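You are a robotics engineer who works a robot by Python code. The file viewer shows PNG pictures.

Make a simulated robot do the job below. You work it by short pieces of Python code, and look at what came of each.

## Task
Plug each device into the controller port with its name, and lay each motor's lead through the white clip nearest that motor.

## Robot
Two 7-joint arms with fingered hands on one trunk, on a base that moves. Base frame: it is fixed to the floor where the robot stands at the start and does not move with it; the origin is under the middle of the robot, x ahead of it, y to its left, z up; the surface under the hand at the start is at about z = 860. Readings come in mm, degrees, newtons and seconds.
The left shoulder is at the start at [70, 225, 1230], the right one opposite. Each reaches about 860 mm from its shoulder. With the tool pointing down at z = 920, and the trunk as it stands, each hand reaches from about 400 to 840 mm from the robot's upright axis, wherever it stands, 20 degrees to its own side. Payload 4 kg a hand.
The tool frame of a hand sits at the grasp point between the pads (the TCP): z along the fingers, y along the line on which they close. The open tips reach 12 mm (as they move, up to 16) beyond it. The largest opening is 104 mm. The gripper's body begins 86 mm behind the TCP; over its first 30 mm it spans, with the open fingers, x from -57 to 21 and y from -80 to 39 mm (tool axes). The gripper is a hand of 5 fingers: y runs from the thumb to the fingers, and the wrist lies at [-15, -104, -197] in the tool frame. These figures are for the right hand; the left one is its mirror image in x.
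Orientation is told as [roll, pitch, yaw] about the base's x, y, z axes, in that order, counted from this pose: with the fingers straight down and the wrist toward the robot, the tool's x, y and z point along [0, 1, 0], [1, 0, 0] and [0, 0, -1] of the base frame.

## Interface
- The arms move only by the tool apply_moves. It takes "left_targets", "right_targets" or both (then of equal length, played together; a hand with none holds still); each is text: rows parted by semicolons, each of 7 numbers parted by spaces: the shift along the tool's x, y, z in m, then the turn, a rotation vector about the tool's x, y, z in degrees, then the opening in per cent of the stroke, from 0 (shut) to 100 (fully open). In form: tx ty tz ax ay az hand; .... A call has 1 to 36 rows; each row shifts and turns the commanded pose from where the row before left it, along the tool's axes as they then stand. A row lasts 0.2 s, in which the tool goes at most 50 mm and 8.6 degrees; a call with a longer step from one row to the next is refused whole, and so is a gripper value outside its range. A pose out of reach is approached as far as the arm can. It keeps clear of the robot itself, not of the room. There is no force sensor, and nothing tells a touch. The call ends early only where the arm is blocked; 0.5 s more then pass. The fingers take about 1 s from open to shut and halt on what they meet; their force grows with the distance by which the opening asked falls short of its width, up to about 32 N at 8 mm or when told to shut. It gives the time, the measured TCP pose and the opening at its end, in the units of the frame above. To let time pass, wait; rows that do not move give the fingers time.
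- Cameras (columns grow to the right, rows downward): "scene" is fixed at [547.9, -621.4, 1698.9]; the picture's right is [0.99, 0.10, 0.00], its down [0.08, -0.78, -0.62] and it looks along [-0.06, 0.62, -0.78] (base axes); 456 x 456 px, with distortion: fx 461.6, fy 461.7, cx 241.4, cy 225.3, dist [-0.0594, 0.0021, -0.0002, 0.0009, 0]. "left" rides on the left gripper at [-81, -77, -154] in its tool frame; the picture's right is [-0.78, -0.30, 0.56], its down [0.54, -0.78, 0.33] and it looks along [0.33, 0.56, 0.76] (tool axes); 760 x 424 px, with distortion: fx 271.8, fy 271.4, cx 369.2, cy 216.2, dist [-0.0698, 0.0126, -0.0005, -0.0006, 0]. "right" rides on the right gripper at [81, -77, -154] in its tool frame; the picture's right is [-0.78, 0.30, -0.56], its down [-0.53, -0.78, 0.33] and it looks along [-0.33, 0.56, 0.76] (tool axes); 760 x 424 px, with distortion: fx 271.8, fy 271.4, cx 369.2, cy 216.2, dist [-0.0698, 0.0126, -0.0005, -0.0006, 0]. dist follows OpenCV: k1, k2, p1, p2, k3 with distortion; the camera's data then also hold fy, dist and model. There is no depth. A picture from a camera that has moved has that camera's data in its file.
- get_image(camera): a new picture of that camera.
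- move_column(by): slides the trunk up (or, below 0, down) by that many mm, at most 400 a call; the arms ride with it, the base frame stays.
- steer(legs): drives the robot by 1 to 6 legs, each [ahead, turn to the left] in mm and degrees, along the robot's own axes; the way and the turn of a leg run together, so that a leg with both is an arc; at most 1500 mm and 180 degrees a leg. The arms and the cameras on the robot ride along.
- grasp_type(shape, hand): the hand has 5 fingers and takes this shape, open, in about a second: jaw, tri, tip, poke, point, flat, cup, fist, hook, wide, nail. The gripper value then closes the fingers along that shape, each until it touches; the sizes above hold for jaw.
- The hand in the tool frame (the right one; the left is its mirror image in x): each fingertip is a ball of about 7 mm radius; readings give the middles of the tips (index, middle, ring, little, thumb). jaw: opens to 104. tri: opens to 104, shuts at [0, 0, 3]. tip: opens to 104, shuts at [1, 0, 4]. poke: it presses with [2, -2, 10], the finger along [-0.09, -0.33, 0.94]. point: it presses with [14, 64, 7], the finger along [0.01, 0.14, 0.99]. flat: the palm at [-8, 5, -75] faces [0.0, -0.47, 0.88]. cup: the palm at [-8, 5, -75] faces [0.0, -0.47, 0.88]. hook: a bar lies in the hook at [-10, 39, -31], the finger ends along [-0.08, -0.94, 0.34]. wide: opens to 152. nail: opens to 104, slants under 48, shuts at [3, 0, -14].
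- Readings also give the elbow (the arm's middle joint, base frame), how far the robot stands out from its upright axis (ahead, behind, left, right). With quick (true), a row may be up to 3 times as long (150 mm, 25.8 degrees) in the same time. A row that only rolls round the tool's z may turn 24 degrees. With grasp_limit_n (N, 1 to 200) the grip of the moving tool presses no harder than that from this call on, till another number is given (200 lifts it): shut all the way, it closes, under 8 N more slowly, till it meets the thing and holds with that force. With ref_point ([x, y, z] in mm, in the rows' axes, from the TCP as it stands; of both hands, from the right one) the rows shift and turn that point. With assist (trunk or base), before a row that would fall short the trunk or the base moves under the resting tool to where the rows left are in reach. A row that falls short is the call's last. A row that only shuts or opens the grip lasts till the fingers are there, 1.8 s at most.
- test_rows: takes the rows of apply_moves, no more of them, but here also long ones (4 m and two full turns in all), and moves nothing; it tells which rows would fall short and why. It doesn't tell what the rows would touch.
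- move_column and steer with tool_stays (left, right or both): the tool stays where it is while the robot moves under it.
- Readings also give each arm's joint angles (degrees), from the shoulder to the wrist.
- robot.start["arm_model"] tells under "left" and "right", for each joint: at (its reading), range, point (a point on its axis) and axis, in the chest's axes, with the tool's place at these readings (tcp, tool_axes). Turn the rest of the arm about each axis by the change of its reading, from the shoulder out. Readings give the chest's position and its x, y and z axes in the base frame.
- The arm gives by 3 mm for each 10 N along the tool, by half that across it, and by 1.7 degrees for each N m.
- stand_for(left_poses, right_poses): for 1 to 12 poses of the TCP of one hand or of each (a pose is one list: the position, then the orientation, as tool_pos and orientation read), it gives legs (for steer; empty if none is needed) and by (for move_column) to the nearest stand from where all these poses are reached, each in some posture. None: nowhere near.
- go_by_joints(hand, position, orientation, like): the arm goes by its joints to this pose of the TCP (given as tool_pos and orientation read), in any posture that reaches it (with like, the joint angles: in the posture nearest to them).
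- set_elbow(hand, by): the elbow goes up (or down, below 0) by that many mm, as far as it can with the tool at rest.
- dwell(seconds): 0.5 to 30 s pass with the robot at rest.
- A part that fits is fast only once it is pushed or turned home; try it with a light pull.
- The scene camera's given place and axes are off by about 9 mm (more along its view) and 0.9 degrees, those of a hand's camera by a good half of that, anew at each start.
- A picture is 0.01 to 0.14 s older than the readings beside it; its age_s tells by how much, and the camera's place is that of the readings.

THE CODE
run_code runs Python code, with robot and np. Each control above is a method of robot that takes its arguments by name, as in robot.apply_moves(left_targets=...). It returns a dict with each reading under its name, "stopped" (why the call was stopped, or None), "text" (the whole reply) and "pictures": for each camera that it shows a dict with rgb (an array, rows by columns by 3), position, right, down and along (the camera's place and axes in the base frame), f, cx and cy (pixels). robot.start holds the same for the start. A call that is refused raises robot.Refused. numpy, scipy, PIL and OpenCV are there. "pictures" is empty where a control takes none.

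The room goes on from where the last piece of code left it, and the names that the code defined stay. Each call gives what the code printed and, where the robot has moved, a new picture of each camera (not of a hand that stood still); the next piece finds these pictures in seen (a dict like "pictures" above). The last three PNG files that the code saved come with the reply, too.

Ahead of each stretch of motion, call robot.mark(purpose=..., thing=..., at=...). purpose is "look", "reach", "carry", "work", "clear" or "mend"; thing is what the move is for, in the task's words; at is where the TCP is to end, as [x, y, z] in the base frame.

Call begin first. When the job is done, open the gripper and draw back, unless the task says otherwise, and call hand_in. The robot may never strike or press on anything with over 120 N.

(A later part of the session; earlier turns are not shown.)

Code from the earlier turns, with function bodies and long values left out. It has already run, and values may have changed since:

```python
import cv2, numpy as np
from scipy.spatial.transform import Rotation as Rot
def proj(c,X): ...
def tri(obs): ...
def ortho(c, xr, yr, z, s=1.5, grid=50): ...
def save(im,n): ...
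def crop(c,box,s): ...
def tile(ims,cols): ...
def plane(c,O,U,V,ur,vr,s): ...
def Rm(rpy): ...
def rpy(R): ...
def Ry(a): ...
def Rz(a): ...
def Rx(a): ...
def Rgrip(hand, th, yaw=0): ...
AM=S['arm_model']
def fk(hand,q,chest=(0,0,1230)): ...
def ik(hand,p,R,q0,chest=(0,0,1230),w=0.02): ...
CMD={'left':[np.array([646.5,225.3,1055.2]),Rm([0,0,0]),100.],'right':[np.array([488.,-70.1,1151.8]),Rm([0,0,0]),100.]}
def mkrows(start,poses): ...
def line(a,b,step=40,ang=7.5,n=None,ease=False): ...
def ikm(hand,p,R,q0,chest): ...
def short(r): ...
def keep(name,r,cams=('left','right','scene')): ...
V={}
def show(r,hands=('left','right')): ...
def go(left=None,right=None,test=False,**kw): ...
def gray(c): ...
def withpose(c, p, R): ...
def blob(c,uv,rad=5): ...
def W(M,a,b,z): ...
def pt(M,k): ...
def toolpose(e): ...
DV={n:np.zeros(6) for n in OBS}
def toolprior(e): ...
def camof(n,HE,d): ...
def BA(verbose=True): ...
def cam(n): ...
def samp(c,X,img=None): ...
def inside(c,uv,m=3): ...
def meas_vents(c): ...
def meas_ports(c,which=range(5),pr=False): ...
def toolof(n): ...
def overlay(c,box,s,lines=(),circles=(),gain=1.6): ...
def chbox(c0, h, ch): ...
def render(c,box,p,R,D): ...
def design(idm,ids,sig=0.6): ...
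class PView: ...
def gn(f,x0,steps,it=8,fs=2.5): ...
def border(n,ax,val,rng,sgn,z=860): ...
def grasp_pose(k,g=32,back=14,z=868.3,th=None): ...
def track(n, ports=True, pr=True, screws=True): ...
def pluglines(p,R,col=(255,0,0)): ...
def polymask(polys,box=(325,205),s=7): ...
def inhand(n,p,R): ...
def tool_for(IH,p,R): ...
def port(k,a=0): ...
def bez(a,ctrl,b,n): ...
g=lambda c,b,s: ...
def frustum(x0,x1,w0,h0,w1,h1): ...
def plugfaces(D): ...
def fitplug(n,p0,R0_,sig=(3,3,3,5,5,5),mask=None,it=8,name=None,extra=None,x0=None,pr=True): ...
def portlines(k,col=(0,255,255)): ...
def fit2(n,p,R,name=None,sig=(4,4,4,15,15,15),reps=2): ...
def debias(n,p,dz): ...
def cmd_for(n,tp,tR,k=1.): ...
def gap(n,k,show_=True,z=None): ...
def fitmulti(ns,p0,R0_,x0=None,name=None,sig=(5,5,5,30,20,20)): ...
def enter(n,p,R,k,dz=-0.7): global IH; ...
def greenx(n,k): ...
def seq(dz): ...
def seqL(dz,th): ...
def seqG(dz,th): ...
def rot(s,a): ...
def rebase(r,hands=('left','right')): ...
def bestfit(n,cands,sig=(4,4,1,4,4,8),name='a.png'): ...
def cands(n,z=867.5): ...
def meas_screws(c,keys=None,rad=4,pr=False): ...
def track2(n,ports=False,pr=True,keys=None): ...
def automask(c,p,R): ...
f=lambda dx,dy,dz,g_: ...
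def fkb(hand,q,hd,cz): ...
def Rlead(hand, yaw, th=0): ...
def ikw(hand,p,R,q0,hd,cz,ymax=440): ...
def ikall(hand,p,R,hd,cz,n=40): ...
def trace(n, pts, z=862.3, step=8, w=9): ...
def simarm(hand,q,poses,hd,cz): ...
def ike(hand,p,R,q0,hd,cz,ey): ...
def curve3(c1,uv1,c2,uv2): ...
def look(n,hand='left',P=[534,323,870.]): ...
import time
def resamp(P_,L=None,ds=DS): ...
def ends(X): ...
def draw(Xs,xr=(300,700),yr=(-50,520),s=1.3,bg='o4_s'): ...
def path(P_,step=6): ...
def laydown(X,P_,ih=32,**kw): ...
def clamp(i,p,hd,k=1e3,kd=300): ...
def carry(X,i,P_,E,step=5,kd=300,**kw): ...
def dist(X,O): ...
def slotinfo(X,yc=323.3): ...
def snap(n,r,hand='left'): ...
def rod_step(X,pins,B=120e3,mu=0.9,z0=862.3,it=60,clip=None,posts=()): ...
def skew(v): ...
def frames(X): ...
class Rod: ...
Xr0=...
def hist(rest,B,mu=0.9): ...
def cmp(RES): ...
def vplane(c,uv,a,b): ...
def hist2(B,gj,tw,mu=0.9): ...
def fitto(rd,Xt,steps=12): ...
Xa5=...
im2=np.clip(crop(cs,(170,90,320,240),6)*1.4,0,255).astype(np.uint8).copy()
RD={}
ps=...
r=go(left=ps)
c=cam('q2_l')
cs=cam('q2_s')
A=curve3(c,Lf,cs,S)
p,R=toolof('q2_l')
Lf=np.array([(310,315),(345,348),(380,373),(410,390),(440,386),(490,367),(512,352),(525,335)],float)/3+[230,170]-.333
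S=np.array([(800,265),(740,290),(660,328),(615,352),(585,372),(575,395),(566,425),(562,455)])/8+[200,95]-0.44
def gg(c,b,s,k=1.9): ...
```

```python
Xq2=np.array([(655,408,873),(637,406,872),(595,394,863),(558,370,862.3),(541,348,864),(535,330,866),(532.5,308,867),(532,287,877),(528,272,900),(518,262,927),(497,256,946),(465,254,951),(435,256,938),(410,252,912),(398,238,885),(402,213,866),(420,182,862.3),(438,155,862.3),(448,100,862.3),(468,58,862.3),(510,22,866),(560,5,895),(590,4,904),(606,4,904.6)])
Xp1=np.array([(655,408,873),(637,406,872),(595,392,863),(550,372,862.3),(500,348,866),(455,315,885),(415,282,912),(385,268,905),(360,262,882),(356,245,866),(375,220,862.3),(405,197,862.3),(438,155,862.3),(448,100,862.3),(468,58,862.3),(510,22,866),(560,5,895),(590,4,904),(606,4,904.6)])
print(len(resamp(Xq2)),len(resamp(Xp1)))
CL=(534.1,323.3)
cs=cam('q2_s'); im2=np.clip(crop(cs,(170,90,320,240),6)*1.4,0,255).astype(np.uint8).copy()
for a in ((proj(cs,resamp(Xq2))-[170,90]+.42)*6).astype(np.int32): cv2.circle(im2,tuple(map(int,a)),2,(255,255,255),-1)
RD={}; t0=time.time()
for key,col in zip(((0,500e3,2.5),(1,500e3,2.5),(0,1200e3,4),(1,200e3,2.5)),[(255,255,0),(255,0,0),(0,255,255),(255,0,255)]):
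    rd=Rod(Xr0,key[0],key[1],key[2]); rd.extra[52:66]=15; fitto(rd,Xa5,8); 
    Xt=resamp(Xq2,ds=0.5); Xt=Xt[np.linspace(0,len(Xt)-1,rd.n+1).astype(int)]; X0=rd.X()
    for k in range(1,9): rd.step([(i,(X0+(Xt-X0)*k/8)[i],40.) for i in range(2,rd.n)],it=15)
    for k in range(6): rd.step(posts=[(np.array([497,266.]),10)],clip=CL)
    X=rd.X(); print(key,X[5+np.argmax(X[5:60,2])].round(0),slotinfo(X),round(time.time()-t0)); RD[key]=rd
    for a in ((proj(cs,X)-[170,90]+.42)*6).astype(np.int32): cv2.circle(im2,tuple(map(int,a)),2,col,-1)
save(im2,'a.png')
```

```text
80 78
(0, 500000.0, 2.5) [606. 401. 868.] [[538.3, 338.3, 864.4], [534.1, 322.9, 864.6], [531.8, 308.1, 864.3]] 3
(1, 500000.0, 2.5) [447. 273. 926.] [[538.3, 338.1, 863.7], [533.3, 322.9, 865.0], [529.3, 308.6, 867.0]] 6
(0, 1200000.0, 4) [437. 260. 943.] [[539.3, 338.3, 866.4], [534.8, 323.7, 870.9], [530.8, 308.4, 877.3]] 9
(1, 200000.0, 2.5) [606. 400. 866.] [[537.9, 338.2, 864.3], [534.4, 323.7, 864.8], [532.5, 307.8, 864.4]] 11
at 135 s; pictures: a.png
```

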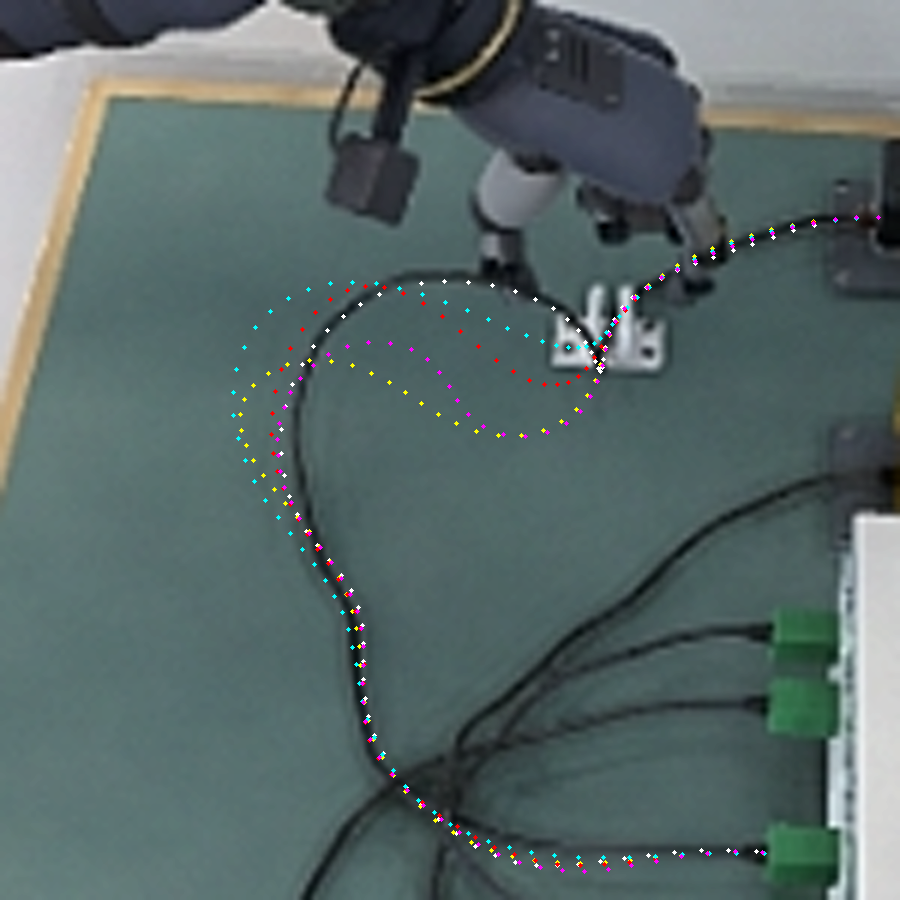

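```python
robot.mark(purpose='clear',thing="left motor's lead",at=[520,300,990])
ps=[[np.array([529.,277,948]),Rlead('left',5,-11),56],[np.array([527.,288,956]),Rlead('left',8,-8),62],[np.array([524.,297,970]),Rlead('left',11,-5),68],[np.array([520.,300,988]),Rlead('left',14,-2),72]]
r=go(left=ps); show(r,['left'])
snap('q3',r)
c=cam('q3_l'); cs=cam('q3_s')
save(gg(cs,(190,85,310,205),8,1.4),'a.png')
save(gg(c,(280,170,630,420),3,1.7),'b.png')
```

```text
t 136.6 stopped None chest [0.6, -0.5, 1371.7]
left [521.  299.1 987.8] [1.8, -0.4, 14.3] err [ 1.  -0.9 -0.2] [-0.1 -0.4  0.3] open 72.8 q [0.0, 14.2, 12.8, 116.8, 3.9, -83.5, 14.6] elbow [136.7, 292.6, 1051.8]
   tips [[-0.1, 43.3, 3.9], [9.3, -3.6, -46.5], [24.6, -7.1, -54.5], [35.9, -8.9, -62.4], [0.1, -45.4, 3.8]]
q3_l 5 med 0.15 dv [ 0.2 -1.6 -0.3 -0.   0.   0. ] tool [520.9 297.4 987.8] minus cmd [ 0.9 -2.6 -0.2]
at 137 s; pictures: scene, left, a.png, b.png
```

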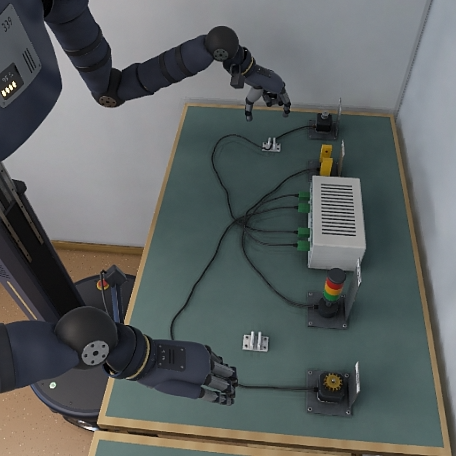

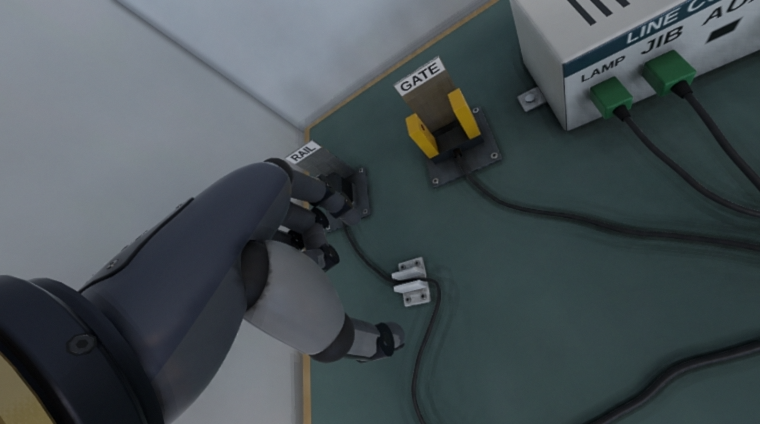

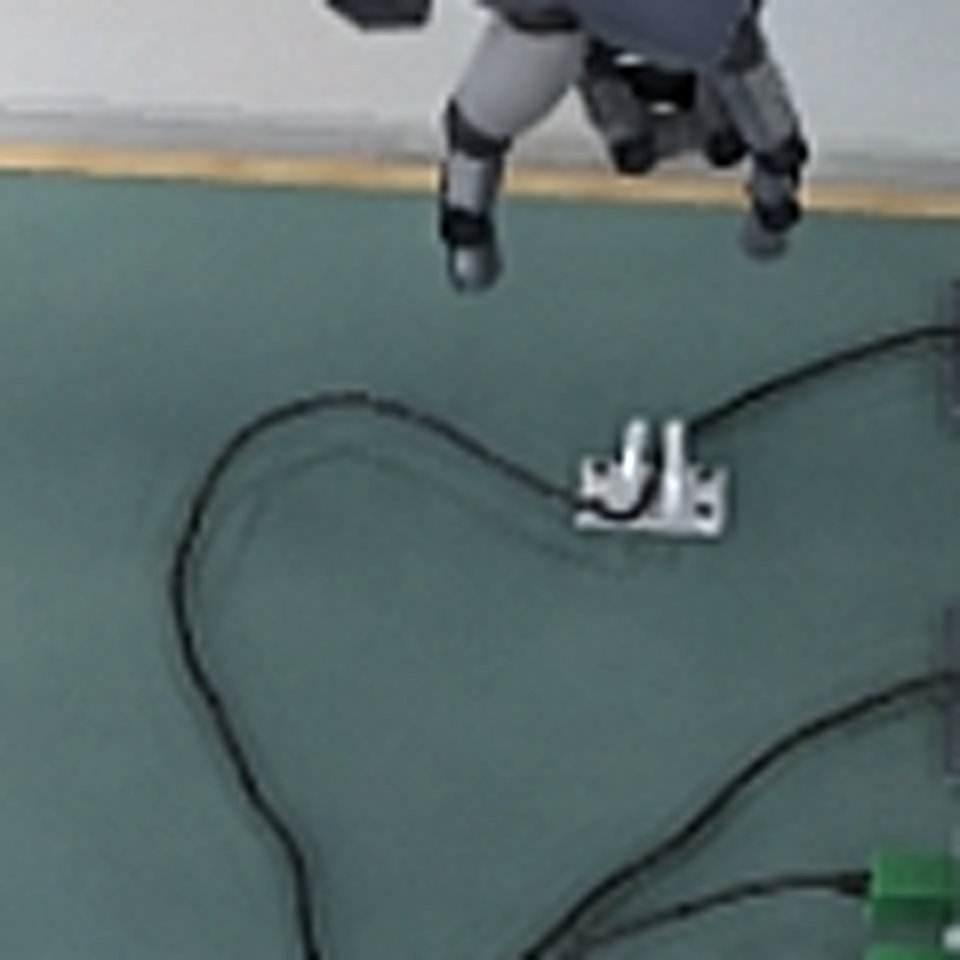

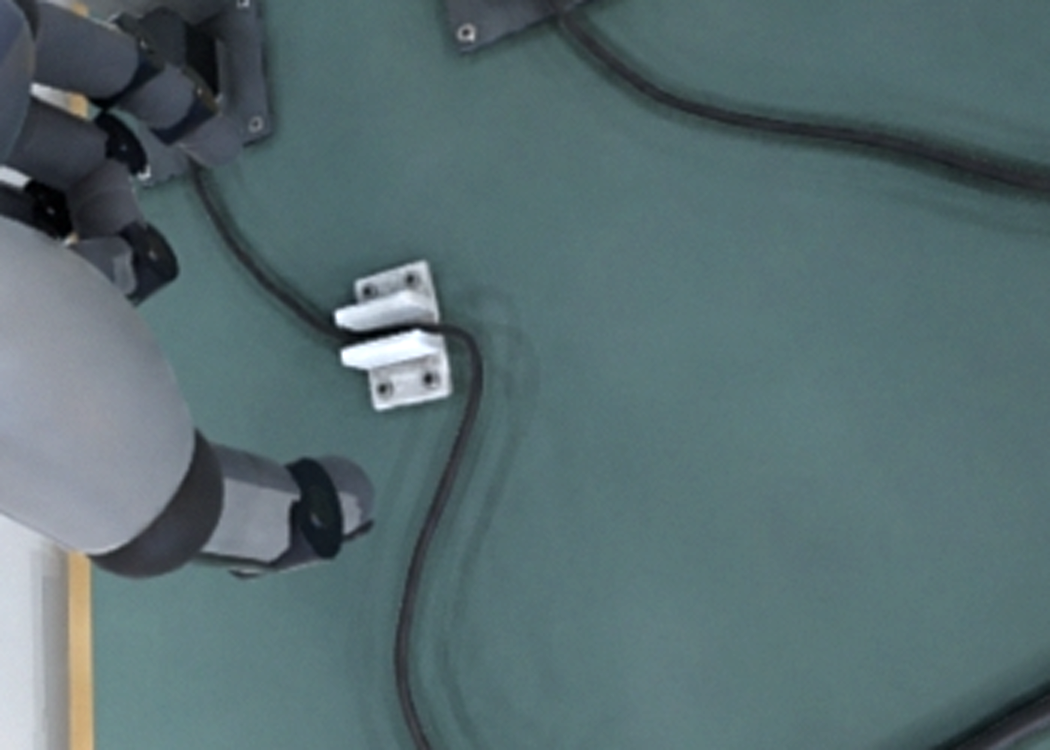

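```python
save(gg(c,(375,245,465,325),11,1.3),'b.png'); save(gg(cs,(250,128,295,162),22,1.1),'a.png')
Lf=np.array([(215,215),(250,262),(300,308),(335,332),(365,334),(400,328),(430,326),(460,332),(476,360),(474,400),(458,455),(430,525),(408,600),(401,670),(425,745)],float)/3+[280,170]-.333
S=np.array([(900,336),(820,366),(750,402),(700,430),(665,458),(653,480),(645,500),(630,515),(605,513),(570,500),(520,475),(460,437),(400,408),(340,398),(280,412),(230,452),(195,515),(178,590)])/8+[190,85]-0.44
A=curve3(c,Lf,cs,S); print(A)
```

```text
[[603.2 399.5 867.2  -0.1]
 [579.2 386.6 862.2   0. ]
 [554.5 365.6 860.4  -0.1]
 [542.  351.9 859.3   0.2]
 [536.7 336.  865.   -0.1]
 [534.  318.6 871.6  -0.2]
 [531.7 306.3 874.2   0.1]
 [526.3 294.5 878.7   0.2]
 [515.  288.  886.5   0.2]
 [502.7 289.3 891.3   0. ]
 [488.1 296.6 893.3   0.2]
 [470.1 307.4 896.8  -0.2]
 [451.4 317.4 897.8   0.2]
 [433.6 323.8 895.6   0.2]
 [414.8 320.6 893.8  -0.2]]
at 137 s; pictures: b.png, a.png
```

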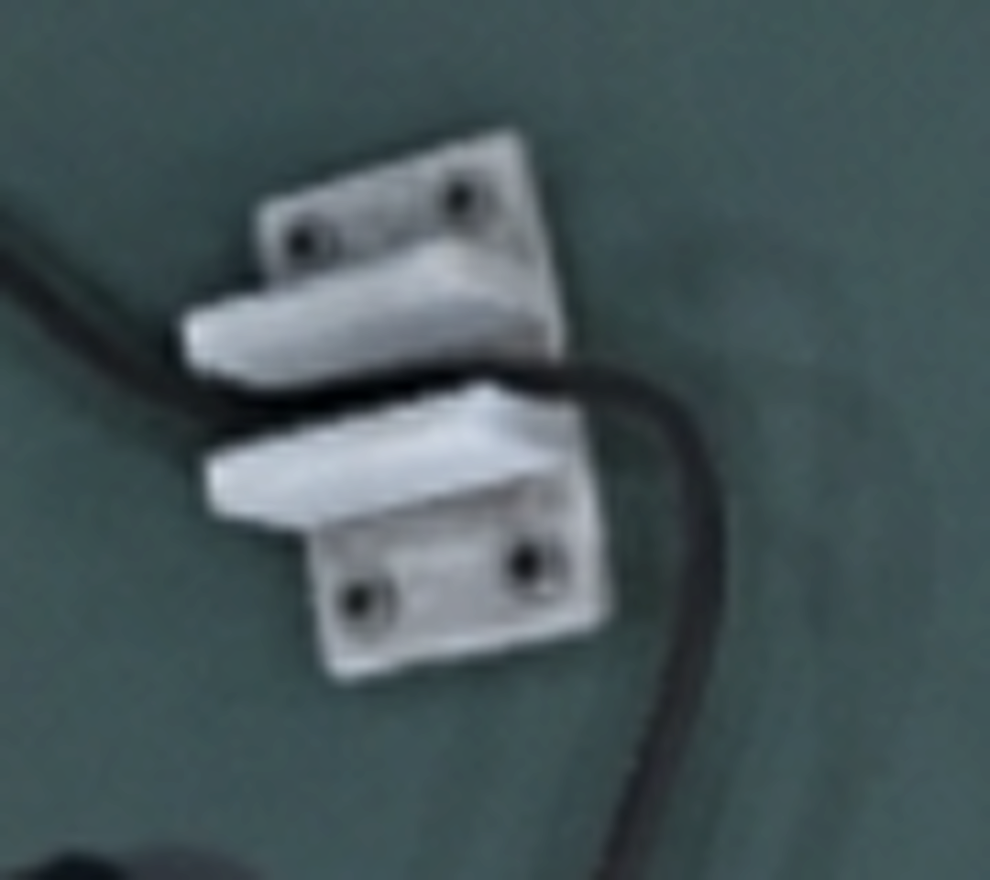

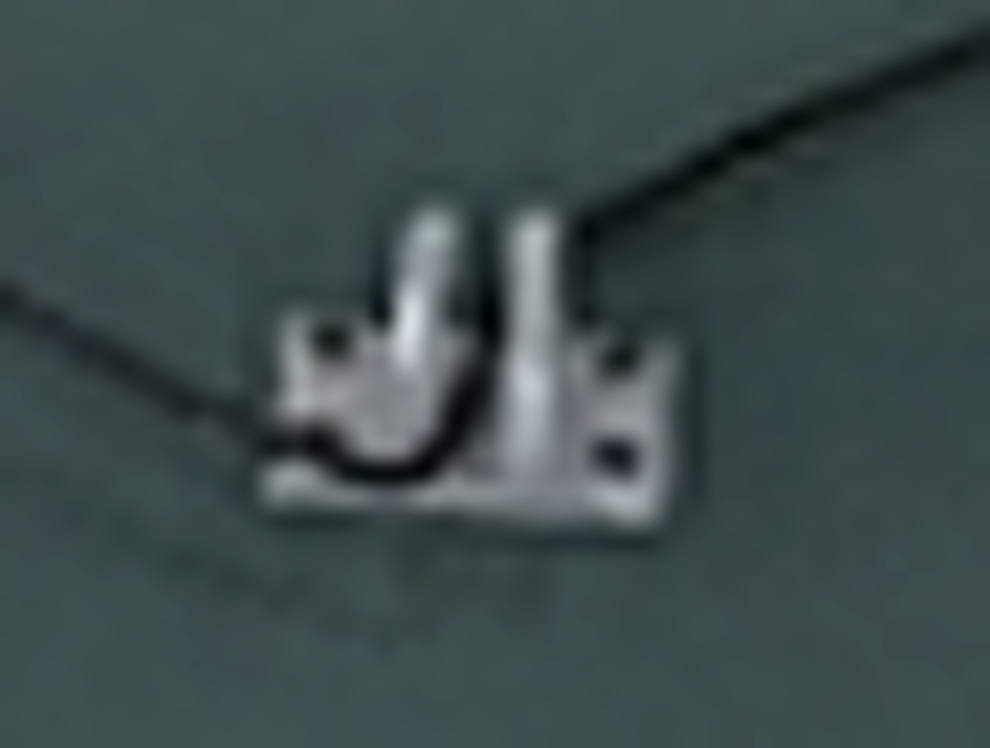

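```python
save(np.clip(ortho(cs,(280,700),(-50,480),862,1.8,50)*1.4,0,255).astype(np.uint8),'a.png')
save(np.clip(ortho(c,(280,700),(-50,480),862,1.8,50)*1.8,0,255).astype(np.uint8),'b.png')
Lf=np.array([(590,422),(620,410),(650,390),(680,367),(715,357),(755,347)],float)
S=np.array([(230,452),(195,515),(178,590),(188,655),(220,730),(255,800),(295,855),(305,910),(313,958)])/8+[190,85]-0.44
print(curve3(c,Lf,cs,S))
```

```text
[[402.9 205.6 851.5  -0.1]
 [411.3 185.1 857.6  -0.1]
 [422.8 164.3 859.3  -0.1]
 [434.5 143.  855.4   0. ]
 [438.9 124.6 856.7   0. ]
 [443.1 107.2 860.9  -0.7]]
at 137 s; pictures: a.png, b.png
```

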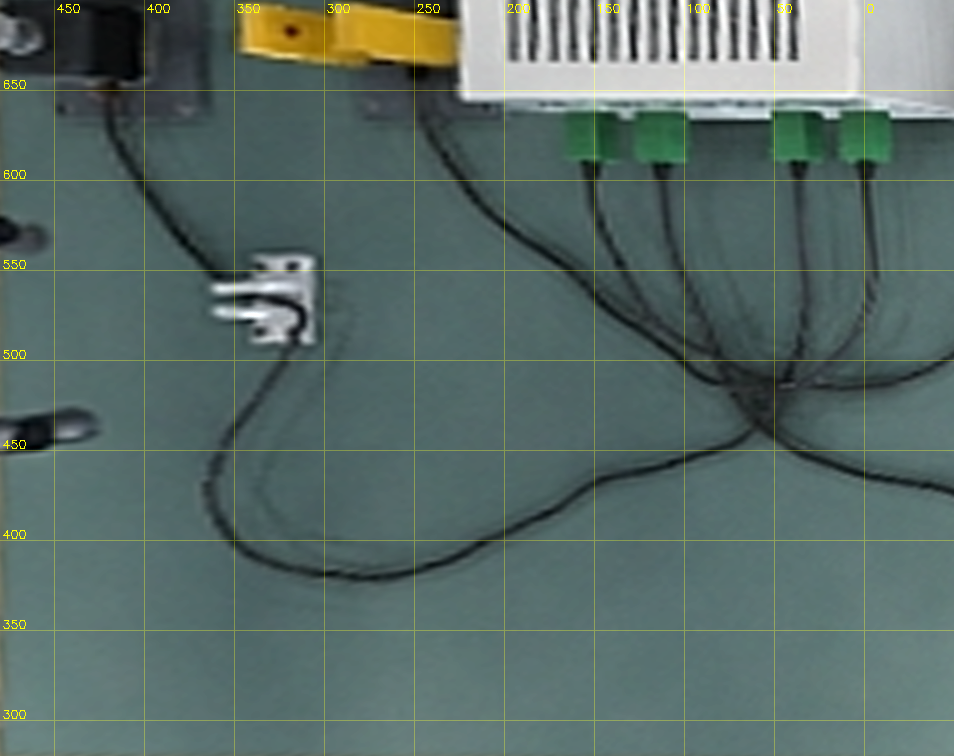

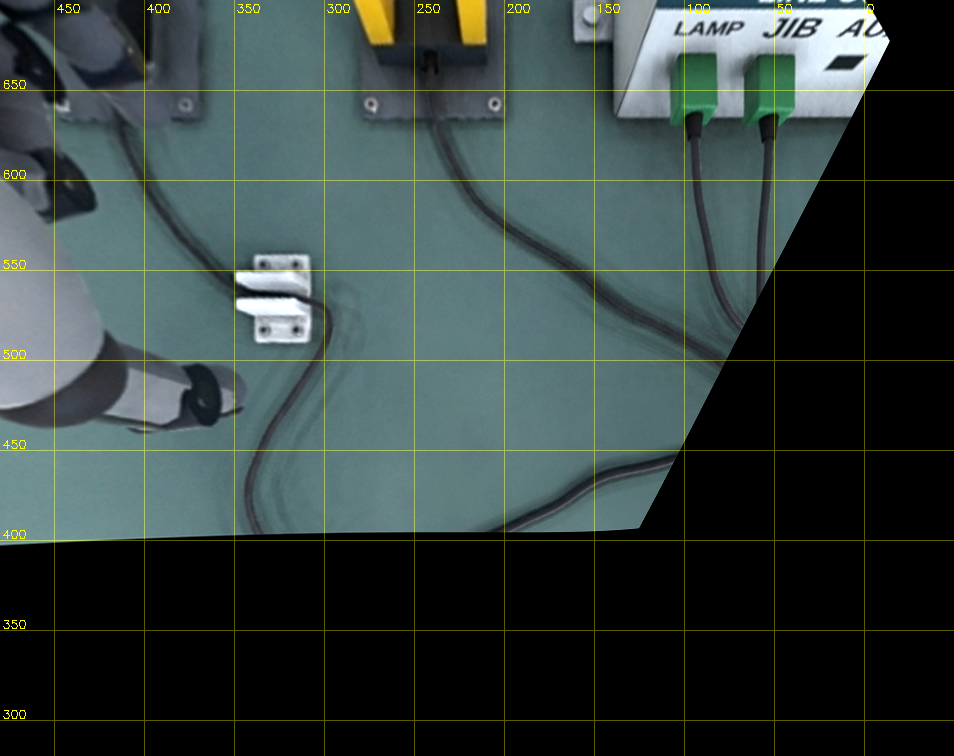

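```python
Xq3=np.array([(655,408,873),(637,406,872),(603,398,866),(579,385,863),(555,364,862.5),(542,349,863),(536.7,335,866.5),(534,318.6,872),(531.7,306,875.5),(526,294,880),(515,288,887),(502.7,289,892),(470,307,897),(433.6,323,896),(405,314,891),(386,290,880),(381,262,868),(389,232,862.5),(402,207,862.3),(435,148,862.3),(447,95,862.3),(466,58,862.3),(510,22,866),(560,5,895),(590,4,904),(606,4,904.6)])
def mk(Xt,plastic,B,mu):
    rd=Rod(Xr0,1.,B,mu); rd.extra[60:66]=15; fitto(rd,Xa5,6)
    Xt=resamp(Xt,ds=0.5); Xt=Xt[np.linspace(0,len(Xt)-1,rd.n+1).astype(int)]; X0=rd.X()
    for k in range(1,9): rd.step([(i,(X0+(Xt-X0)*k/8)[i],80.) for i in range(2,rd.n)],it=15)
    kap=Rot.from_matrix(np.einsum('nji,njk->nik',rd.R[:-1],rd.R[1:])).as_rotvec()
    rd.k0=rd.k0*(1-plastic)+kap*plastic
    for k in range(4): rd.step(clip=CL)
    return rd
outs=[]; t0=time.time()
for key in ((0.8,400e3,1.5),(0,700e3,2.5),(0.5,700e3,1.2)):
    rd=mk(Xq3,*key); X=rd.X(); print(key,'now',slotinfo(X),X[8:60,2].max().round()); outs.append(X)
    for p in path([[425,225,0],[385,190,0],[345,150,0]],4): rd.step(clip=CL,posts=[(p[:2],12)],it=25)
    X=rd.X(); print('  held',slotinfo(X),X[8:60,2].max().round())
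    for k in range(6): rd.step(clip=CL)
    X=rd.X(); print('  free',slotinfo(X),X[8:60,2].max().round(),round(time.time()-t0)); outs.append(X)
save(draw(outs,bg='q3_s'),'a.png')
```

```text
(0.8, 400000.0, 1.5) now [[538.2, 338.1, 863.4], [535.5, 323.4, 864.4], [533.0, 308.6, 864.9]] 867.0
  held [[538.3, 338.1, 863.4], [535.4, 323.4, 864.4], [532.5, 308.7, 865.0]] 867.0
  free [[538.3, 338.1, 863.4], [535.4, 323.4, 864.4], [532.5, 308.7, 865.0]] 867.0 3
(0, 700000.0, 2.5) now [[541.5, 338.7, 864.1], [534.7, 323.2, 864.8], [524.8, 308.2, 864.8]] 865.0
  held [[541.7, 338.3, 864.1], [534.5, 323.0, 864.8], [524.2, 308.3, 864.8]] 865.0
  free [[541.7, 338.3, 864.1], [534.5, 322.9, 864.8], [524.1, 308.3, 864.8]] 865.0 6
(0.5, 700000.0, 1.2) now [[539.8, 338.5, 863.1], [534.1, 323.6, 864.6], [525.6, 307.9, 866.2]] 869.0
  held [[539.6, 338.4, 863.1], [533.8, 323.6, 864.4], [525.9, 308.6, 865.7]] 867.0
  free [[539.6, 338.4, 863.1], [533.7, 323.5, 864.4], [525.8, 308.6, 865.7]] 867.0 10
at 137 s; pictures: a.png
```

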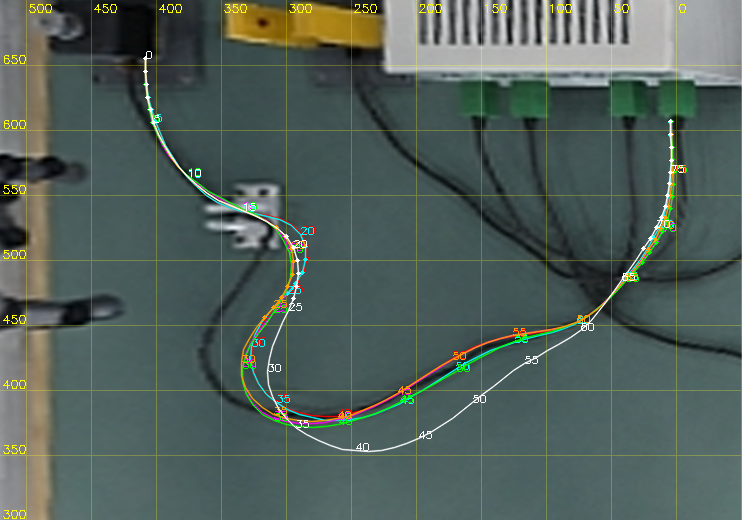

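```python
r2=robot.get_image(camera='right'); rr=dict(r); rr['pictures']=r2['pictures']
keep('r0',rr,['right']); DV['r0_r']=np.zeros(6)
print(r['right_tool_pos'],r['right_orientation'],r['right_joint angles'],r['right_elbow'],CMD['right'][0],rpy(CMD['right'][1]))
try: track2('r0_r')
except Exception as e: print(e)
cr=cam('r0_r')
save(cv2.resize(np.clip(cr['rgb']*1.3,0,255).astype(np.uint8),None,fx=1.6,fy=1.6),'a.png')
save(np.clip(ortho(cr,(280,720),(-520,80),862,1.8,50)*1.3,0,255).astype(np.uint8),'b.png')
print([k for k in V if k.endswith('_r')])
```

```text
[440.7, -381.3, 1010.0] [0.2, 0.0, 9.8] [73.5, 73.1, -101.5, 112.1, -131.1, 35.1, -139.0] [95.5, -555.9, 1334.6] [ 440. -380. 1010.] [ 0.  0. 10.]
r0_r 2 med 0.14 dv [ 0.7 -1.3  0.  -0.  -0.  -0. ] tool [ 441.2 -381.8 1009.9] minus cmd [ 1.2 -1.8 -0.1]
['s0_r', 'm1_r', 'm2_r', 'c0_r', 'r0_r']
at 137 s; pictures: a.png, b.png
```

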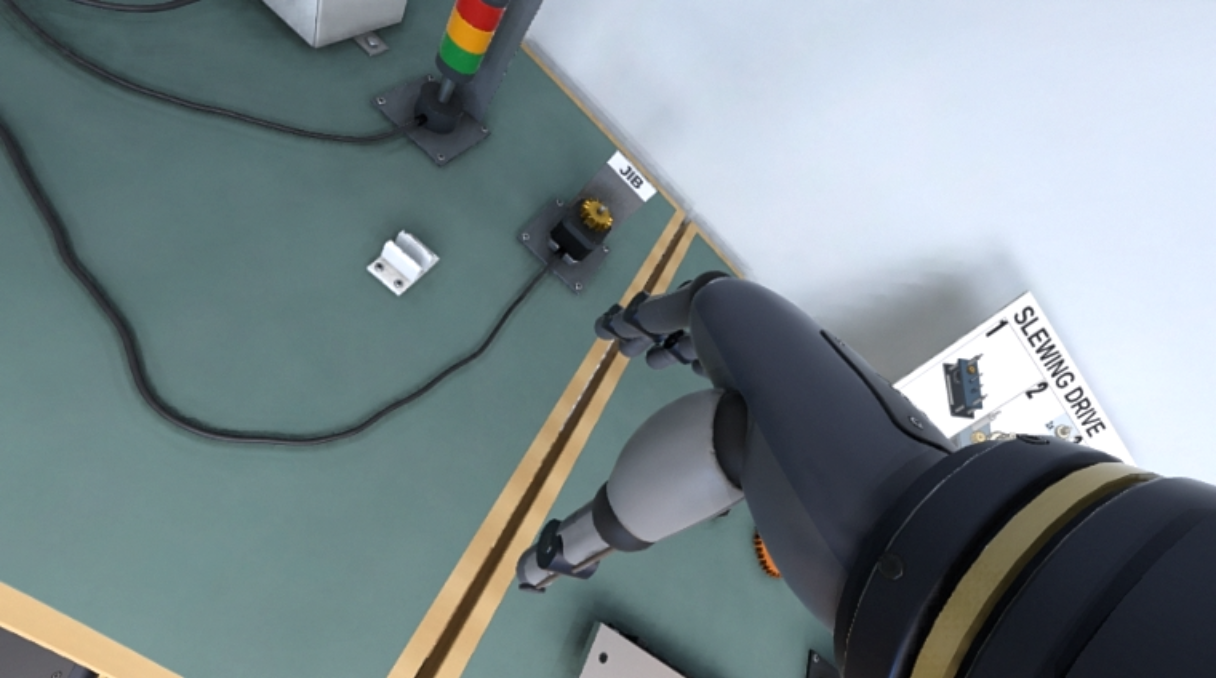

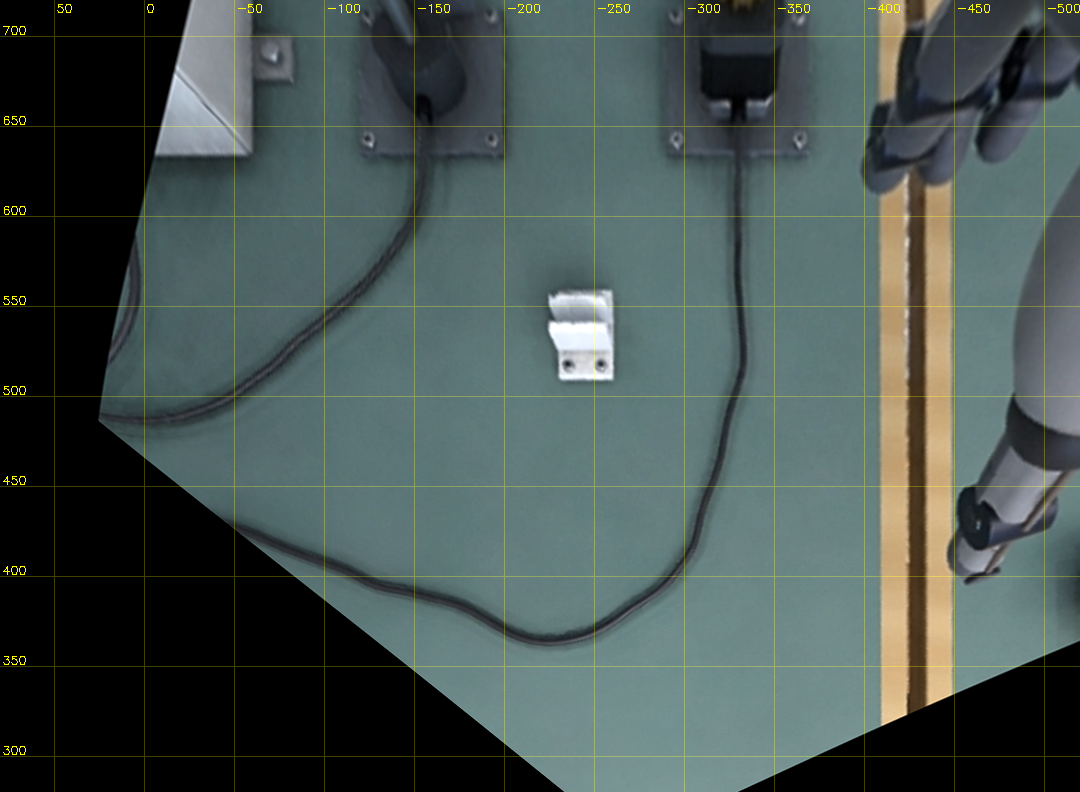

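```python
Q,s_,hd_=trace('r0_r',[(600,-330),(520,-333),(470,-320),(415,-305),(385,-280),(363,-225),(385,-170),(400,-115),(425,-55)])
s_=s_+55
for k in range(14,32): print(round(s_[k]),Q[k].round(1),round(hd_[k]))
Xj=resamp([(655,-330,873),(635,-330,871)]+[(a,b,862.5) for a,b in Q[2::3]]+[(440,5,862.5),(465,55,867),(505,76,878),(560,76,898),(590,76,904),(606,76,904.6)])
print(len(Xj))
CR=(534.5,-245.1)
def slotinfo(X,yc=323.3):
    F=resamp(X,ds=1.)[:300]; o=[]
    for y in (yc-15*np.sign(-yc),yc,yc+15*np.sign(-yc)):
        k=np.argmin(abs(F[:,1]-y)); o.append(F[k].round(1).tolist())
    return o
outs=[]
for rest,B_ in ((0,250e3),(1,400e3)):
  for i,ye,xe in ((21,-210,535),(23,-190,535),(25,-170,535)):
    rd=Rod(Xj,rest,B_,1.5); rd.extra[58:66]=15; rd.step(); X=rd.X(); p=X[i]; T=X[i+1]-X[i]; h0=np.degrees(np.arctan2(T[1],T[0]))
    rd.move(i,[[p[0],p[1],885,0],[470,-262,915,135-h0],[xe-10,ye-10,918,105-h0],[xe,ye,912,95-h0]],step=7,it=20); X=rd.X(); print(rest,i,slotinfo(X,CR[1]))
    rd.move(i,[[xe,ye,890,0]],step=7,it=20); X=rd.X(); print('    ',slotinfo(X,CR[1])); outs.append(X)
save(draw(outs,yr=(-400,150),bg='q3_s'),'a.png')
```

```text
167 [ 489.3 -324.3] 166
175 [ 481.4 -322.6] 168
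183 [ 473.6 -321.1] 168
191 [ 465.7 -319.6] 166
199 [ 458.  -317.4] 163
207 [ 450.4 -314.7] 161
215 [ 443.  -311.7] 162
223 [ 435.3 -309.3] 163
231 [ 427.6 -307.4] 162
239 [ 420.  -305.4] 157
247 [ 413.1 -301.7] 150
255 [ 406.6 -297.4] 143
263 [ 400.4 -292.4] 137
270 [ 395.  -286.7] 131
278 [ 390.5 -280.4] 127
286 [ 386.3 -274.2] 125
293 [ 381.9 -267.8] 124
301 [ 377.4 -261.3] 122
80
0 21 [[541.7, -259.8, 889.8], [539.4, -245.5, 898.7], [537.7, -230.4, 906.3]]
     [[533.4, -260.2, 875.6], [533.7, -245.5, 881.7], [535.2, -230.4, 886.8]]
0 23 [[541.6, -259.8, 880.3], [539.6, -245.2, 888.6], [538.5, -230.5, 897.1]]
     [[532.4, -260.6, 868.1], [530.9, -244.7, 874.0], [532.3, -230.0, 880.1]]
0 25 [[541.2, -259.8, 873.0], [539.1, -245.3, 879.4], [538.2, -230.2, 887.2]]
     [[533.4, -260.0, 863.0], [529.7, -244.8, 866.1], [529.2, -229.7, 871.2]]
1 21 [[539.8, -259.8, 894.3], [539.7, -245.5, 901.5], [537.3, -229.9, 907.8]]
     [[537.1, -259.9, 877.8], [538.5, -244.9, 883.1], [537.7, -230.5, 887.2]]
1 23 [[539.0, -259.9, 883.4], [539.6, -245.1, 891.6], [538.5, -230.2, 899.8]]
     [[533.4, -260.4, 871.9], [535.2, -245.4, 877.4], [536.2, -230.4, 882.8]]
1 25 [[541.6, -260.5, 874.7], [543.2, -245.1, 881.6], [543.1, -230.0, 889.5]]
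     [[538.1, -259.8, 864.9], [541.0, -245.5, 868.4], [543.0, -230.5, 873.6]]
at 137 s; pictures: a.png
```

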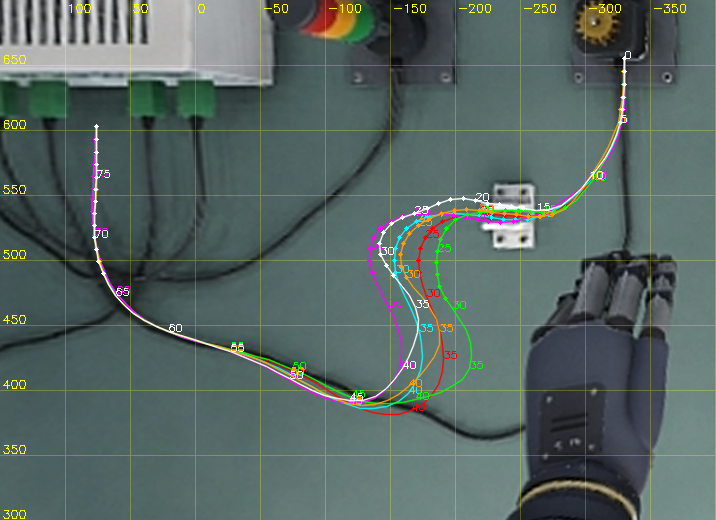

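```python
qr=r['right_joint angles']; print(AM['right']['range'])
pre=[np.array([428.5,-307.6,882]),Rlead('right',70,0),15]
a=[CMD['right'][0],CMD['right'][1],100]
ps=bez(a,[[430,-320,960]],pre,9)
low=[np.array([428.5,-307.6,851.3]),Rlead('right',70,0),14]
up=[np.array([428.5,-307.6,885]),Rlead('right',70,0),0]
end=[np.array([535.,-190,915]),Rlead('right',5,0),0]
allp=ps+[low,up]+bez(up,[[440,-290,930],[490,-215,935]],end,10)+line(end,[np.array([535.,-190,860]),Rlead('right',5,0),0],n=2)
o=simarm('right',qr,allp,-8.8,1371)
for x in o[::2]: print(x[0].round(0),round(x[1],2),x[2].round(0),x[3].round(0))
print(short(go(right=allp,test=True)))
```

```text
[[-66.0, 170.0], [-23.0, 147.0], [-147.0, 147.0], [2.0, 144.0], [-164.0, 164.0], [-115.0, 115.0], [-172.0, 172.0]]
[  74.   72. -103.  111. -129.   32. -145.] 0.0 [ 100. -555. 1333.] [ 341. -412. 1199.]
[  75.   69. -108.  107. -117.   25. -165.] 0.01 [ 119. -550. 1329.] [ 350. -411. 1175.]
[  98.   53. -147.  102. -107.    2. -172.] 9.45 [ 203. -518. 1382.] [ 360. -402. 1140.]
[  90.   46. -147.   91. -164.  -13. -125.] 14.19 [ 233. -497. 1356.] [ 380. -410. 1097.]
[  85.   41. -147.   83. -164.  -21. -132.] 20.08 [ 253. -479. 1334.] [ 396. -412. 1066.]
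[  86.   41. -147.   84. -164.  -21. -132.] 21.36 [ 252. -480. 1335.] [ 395. -412. 1068.]
[  91.   42. -147.   91. -164.  -12. -123.] 8.78 [ 250. -484. 1357.] [ 393. -390. 1098.]
[  92.   41. -144.   97. -161.    2. -112.] 0.0 [ 257. -478. 1364.] [ 396. -349. 1119.]
[  87.   39. -135.   99. -157.   19. -104.] 0.0 [ 267. -467. 1345.] [ 402. -297. 1123.]
[  83.   34. -128.   96. -155.   33.  -94.] 0.0 [ 286. -443. 1324.] [ 416. -248. 1120.]
[  80.   28. -124.   92. -153.   41.  -88.] 0.0 [ 301. -418. 1307.] [ 432. -214. 1112.]
[  72.   25. -123.   83. -158.   38.  -85.] 0.0 [ 300. -401. 1267.] [ 432. -214. 1057.]
right hand would fall short: row 5, 6, 7, 8, 9 (row 5: joint 3, 7 at its end (1 is at the shoulder); short by 9.0 mm and 4.0 degrees; another posture of the arm reaches the last pose; with assist the robot looks for a place from w
at 137 s; pictures: scene
```

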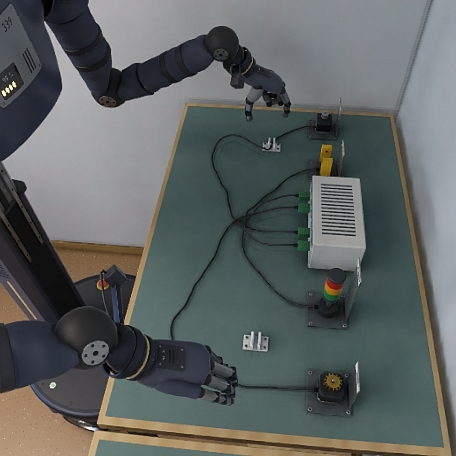

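```python
rng=np.random.default_rng(0); rg=np.array(AM['right']['range']); sols=[]
for yaw in (70,55):
  P0=[np.array([428.5,-307.6,935]),Rlead('right',yaw,0),15]; Rl=Rlead('right',yaw,0)
  low=[np.array([428.5,-307.6,851.3]),Rl,14]; up=[np.array([428.5,-307.6,885]),Rl,0]
  seq=line(P0,low,n=3)+[up]+bez(up,[[440,-290,930],[490,-215,935]],end,8)+line(end,[np.array([535.,-190,860]),Rlead('right',5,0),0],n=2)
  for k in range(40):
    q0=np.array(qr)+rng.normal(0,50,7) if k<25 else rng.uniform(rg[:,0],rg[:,1])
    q0=np.clip(q0,rg[:,0]+3,rg[:,1]-3)
    q_,e=ik('right',Rz(8.8)@P0[0],Rz(8.8)@P0[1],q0,(0,0,1371))
    if e>0.5: continue
    o=simarm('right',q_,seq,-8.8,1371); em=max(x[1] for x in o); mg=min(min((x[0]-rg[:,0]).min(),(rg[:,1]-x[0]).min()) for x in o)
    if em<0.5: sols.append((np.abs(q_-qr).max(),np.abs(q_-qr).sum(),yaw,q_,mg,o[2][2],o[-1][2]))
sols.sort(key=lambda x:x[1])
for x in sols[:30]: print(round(x[0]),round(x[1]),x[2],x[3].round(0),round(x[4]),x[5].round(0),x[6].round(0))
```

```text
250 363 70 [  69.   58. -104.   91.  -63.   36.  111.] 0 [ 184. -500. 1246.] [ 334. -361. 1313.]
250 434 70 [  71.   57. -107.   91.  119.  -35.  -70.] 31 [ 187. -500. 1249.] [ 230. -417. 1178.]
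214 464 70 [  96.   45. -147.   91.  -11.   23.   75.] 2 [ 244. -480. 1304.] [ 319. -383. 1292.]
214 464 70 [  96.   45. -147.   91.  -11.   23.   75.] 2 [ 244. -480. 1304.] [ 319. -383. 1292.]
226 478 55 [  96.   49. -147.   97.  -12.   10.   87.] 2 [ 224. -495. 1300.] [ 324. -376. 1299.]
228 499 70 [ 41.  56. -65.  91.  97. -52. -62.] 46 [ 139. -487. 1187.] [ 174. -379. 1110.]
216 507 55 [ 33.  58. -58.  97.  85. -45. -41.] 44 [ 113. -491. 1179.] [ 167. -369. 1100.]
208 550 55 [ 20.  50. -37.  97.  77. -56. -44.] 38 [  90. -462. 1139.] [ 144. -327. 1074.]
198 588 55 [ 11.  39. -18.  97.  67. -69. -49.] 29 [  75. -418. 1100.] [ 128. -275. 1057.]
201 596 70 [ 15.  33. -15.  91.  70. -82. -66.] 24 [ 100. -400. 1093.] [ 124. -248. 1053.]
at 137 s; pictures: none, as the robot has not moved
```

```python
ext=np.array([[x,y,z] for x in (-58,24) for y in (-68,74) for z in (-129,11)]+[[100,-90,-150]],float)
for zt in (935,):
  P0=[np.array([428.5,-307.6,zt]),Rlead('right',70,0),15]
  for q0 in ([69,58,-104,91,-63,36,111],[71,57,-107,91,119,-35,-70],[41,56,-65,91,97,-52,-62],[55,57,-85,91,107,-43,-65],[25,47,-38,91,82,-67,-63]):
    q_,e=ik('right',Rz(8.8)@P0[0],Rz(8.8)@P0[1],np.array(q0,float),(0,0,1371))
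    T=[fkb('right',np.array(qr)+(q_-qr)*t,-8.8,1371) for t in np.linspace(0,1,21)]
    Pp=np.array([t[0] for t in T]); Ex=np.concatenate([t[0]+ext@t[1].T for t in T])
    print(q_.round(0),'len',np.linalg.norm(np.diff(Pp,axis=0),axis=1).sum().round(),'tcp box',Pp.min(0).round(),Pp.max(0).round(),'hand box',Ex.min(0).round(),Ex.max(0).round())
```

```text
[  69.   58. -104.   91.  -63.   36.  111.] len 198.0 tcp box [ 428. -382.  935.] [ 487. -308. 1011.] hand box [ 301. -503.  896.] [ 541. -230. 1206.]
[  71.   57. -107.   91.  119.  -35.  -70.] len 598.0 tcp box [ 429. -389.  931.] [ 575. -256. 1105.] hand box [ 304. -506.  899.] [ 596. -220. 1250.]
[ 41.  56. -65.  91.  97. -51. -62.] len 708.0 tcp box [ 429. -419.  931.] [ 603. -257. 1147.] hand box [ 304. -512.  899.] [ 636. -219. 1272.]
[ 55.  58. -85.  91. 107. -43. -64.] len 650.0 tcp box [ 429. -407.  931.] [ 589. -260. 1125.] hand box [ 304. -513.  899.] [ 617. -222. 1260.]
[ 24.  47. -37.  91.  84. -66. -62.] len 821.0 tcp box [ 429. -429.  932.] [ 626. -241. 1192.] hand box [ 304. -499.  901.] [ 668. -204. 1292.]
at 137 s; pictures: none, as the robot has not moved
```

```python
robot.mark(purpose='reach',thing="right motor's lead",at=[428.5,-307.6,852])
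r=robot.grasp_type(shape='nail',hand='right'); CMD['right'][2]=100
try:
    r=robot.go_by_joints(hand='right',position=[428.5,-307.6,935],orientation=[0,0,70],like=[71,57,-107,91,119,-35,-70])
    CMD['right']=[np.array([428.5,-307.6,935]),Rlead('right',70,0),100]
    show(r,['right'])
    snap('r1',r,'right')
    save(gg(cam('r1_s'),(190,85,310,205),8,1.4),'a.png')
except robot.Refused as e: print('refused',e)
```

```text
t 143.4 stopped None chest [-0.8, 0.2, 1371.3]
right [ 428.8 -307.2  935. ] [0.1, -0.1, 70.0] err [0.3 0.4 0. ] [0.1 0.1 0. ] open 104.0 q [66.0, 58.0, -99.9, 91.3, 114.7, -37.8, -67.5] elbow [164.9, -528.5, 1288.8]
   tips [[0.8, 58.2, 1.9], [-9.4, -3.9, -47.1], [-24.7, -7.3, -54.8], [-36.6, -7.9, -61.2], [-0.4, -59.3, 2.1]]
r1_r 2 med 0.08 dv [ 0.1 -1.6 -0.5 -0.   0.  -0. ] tool [ 428.3 -308.4  934.4] minus cmd [-0.2 -0.8 -0.6]
at 143 s; pictures: scene, right, a.png
```

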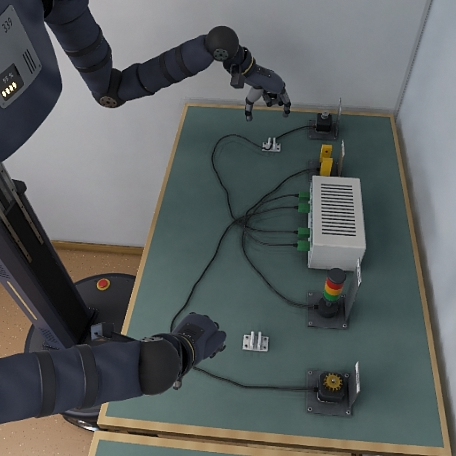

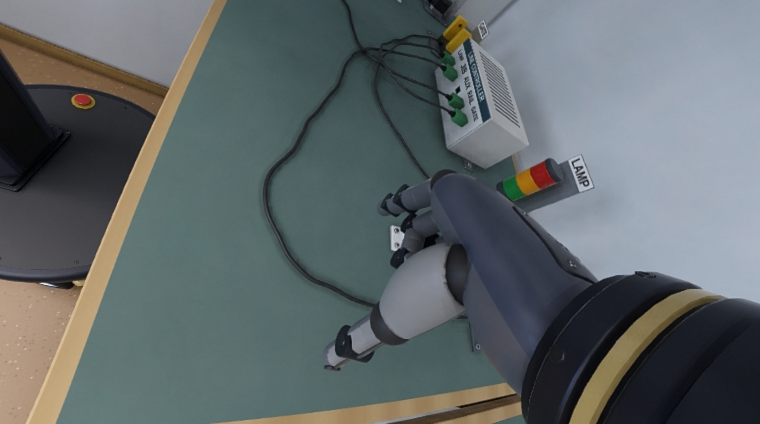

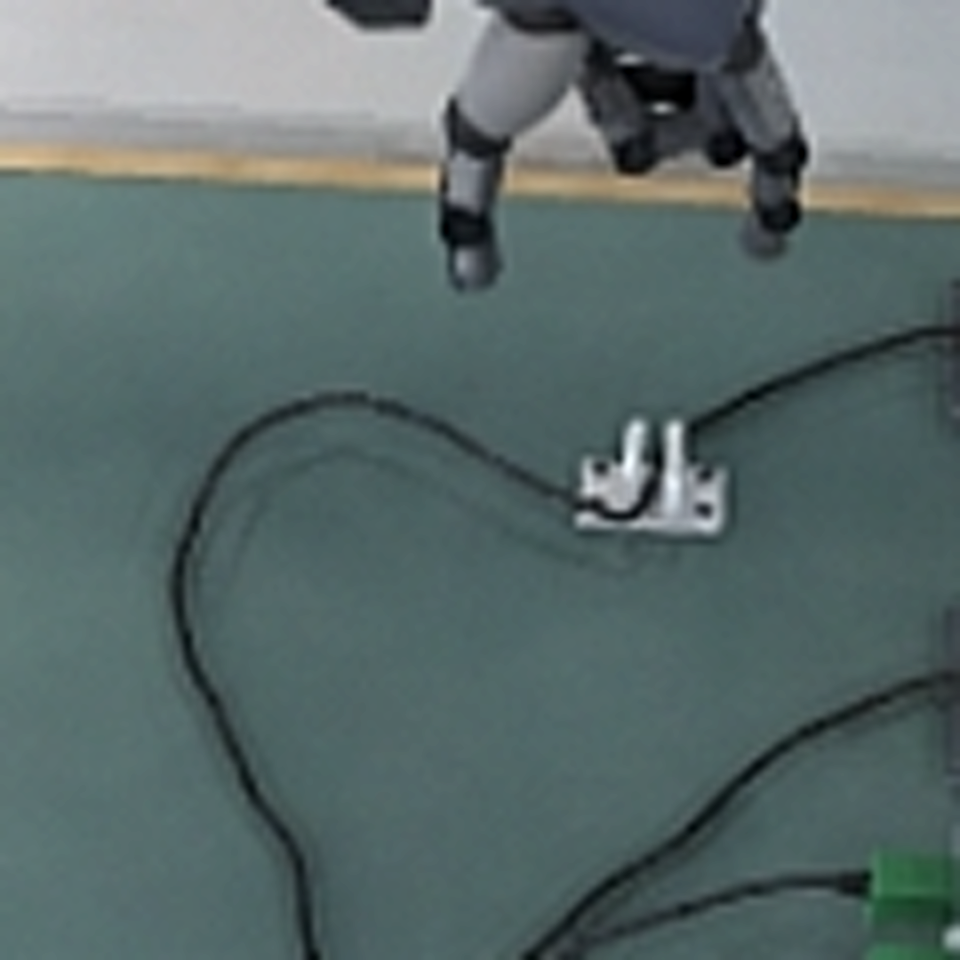

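```python
R=Rlead('right',70,0)
Q1,s1,h1=trace('r1_r',[(450,-314),(435,-309),(420,-305),(406,-297),(395,-287)],step=6,w=7); print(Q1.round(1))
ps=[[np.array([428.5,-307.,z]),R,o_] for z,o_ in ((928,80),(916,58),(902,38),(888,22),(876,15),(868,15))]
r=go(right=ps); show(r,['right'])
snap('r2',r,'right'); c=cam('r2_r')
save(gg(c,(280,180,460,340),6,1.5),'b.png')
Q2,s2,h2=trace('r2_r',[(435,-309),(420,-305),(406,-297),(395,-287)],step=5,w=4); p,Rr=toolof('r2_r'); print(Q2.round(1)); print(((np.c_[Q2,np.full(len(Q2),862.3)]-p)@Rr).round(1))
```

```text
[[ 449.7 -315. ]
 [ 444.1 -312.7]
 [ 438.4 -310.8]
 [ 432.7 -309.1]
 [ 426.8 -307.9]
 [ 420.9 -306.3]
 [ 415.3 -304. ]
 [ 410.2 -300.6]
 [ 405.4 -296.9]
 [ 400.7 -293.1]
 [ 396.2 -289.2]]
t 145.0 stopped None chest [-0.4, -0.4, 1371.7]
right [ 429.5 -306.6  867.6] [0.0, -0.1, 70.1] err [ 1.   0.4 -0.4] [ 0.1 -0.   0.1] open 20.2 q [57.2, 52.0, -97.8, 80.7, 119.0, -34.7, -77.5] elbow [175.8, -507.4, 1251.0]
   tips [[3.1, 15.0, -13.9], [-9.4, -3.9, -47.1], [-24.7, -7.3, -54.8], [-36.6, -7.9, -61.2], [1.6, -18.1, -16.2]]
no features
r2_r 0 med None dv [0. 0. 0. 0. 0. 0.] tool [ 428.8 -306.6  867.9] minus cmd [ 0.3  0.4 -0.1]
[[ 435.3 -307.7]
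 [ 430.3 -307.2]
 [ 425.4 -306.4]
 [ 420.5 -305.2]
 [ 415.8 -303.3]
 [ 411.6 -300.6]
 [ 407.7 -297.4]
 [ 403.5 -294.7]
 [ 399.8 -291.4]
 [ 396.1 -288. ]]
[[-6.5  1.2  5.5]
 [-1.6 -0.   5.5]
 [ 3.3 -1.   5.5]
 [ 8.3 -1.5  5.5]
 [13.3 -1.4  5.5]
 [18.2 -0.2  5.5]
 [22.9  1.4  5.5]
 [27.8  2.5  5.6]
 [32.4  4.5  5.6]
 [37.   6.3  5.6]]
at 145 s; pictures: scene, right, b.png
```

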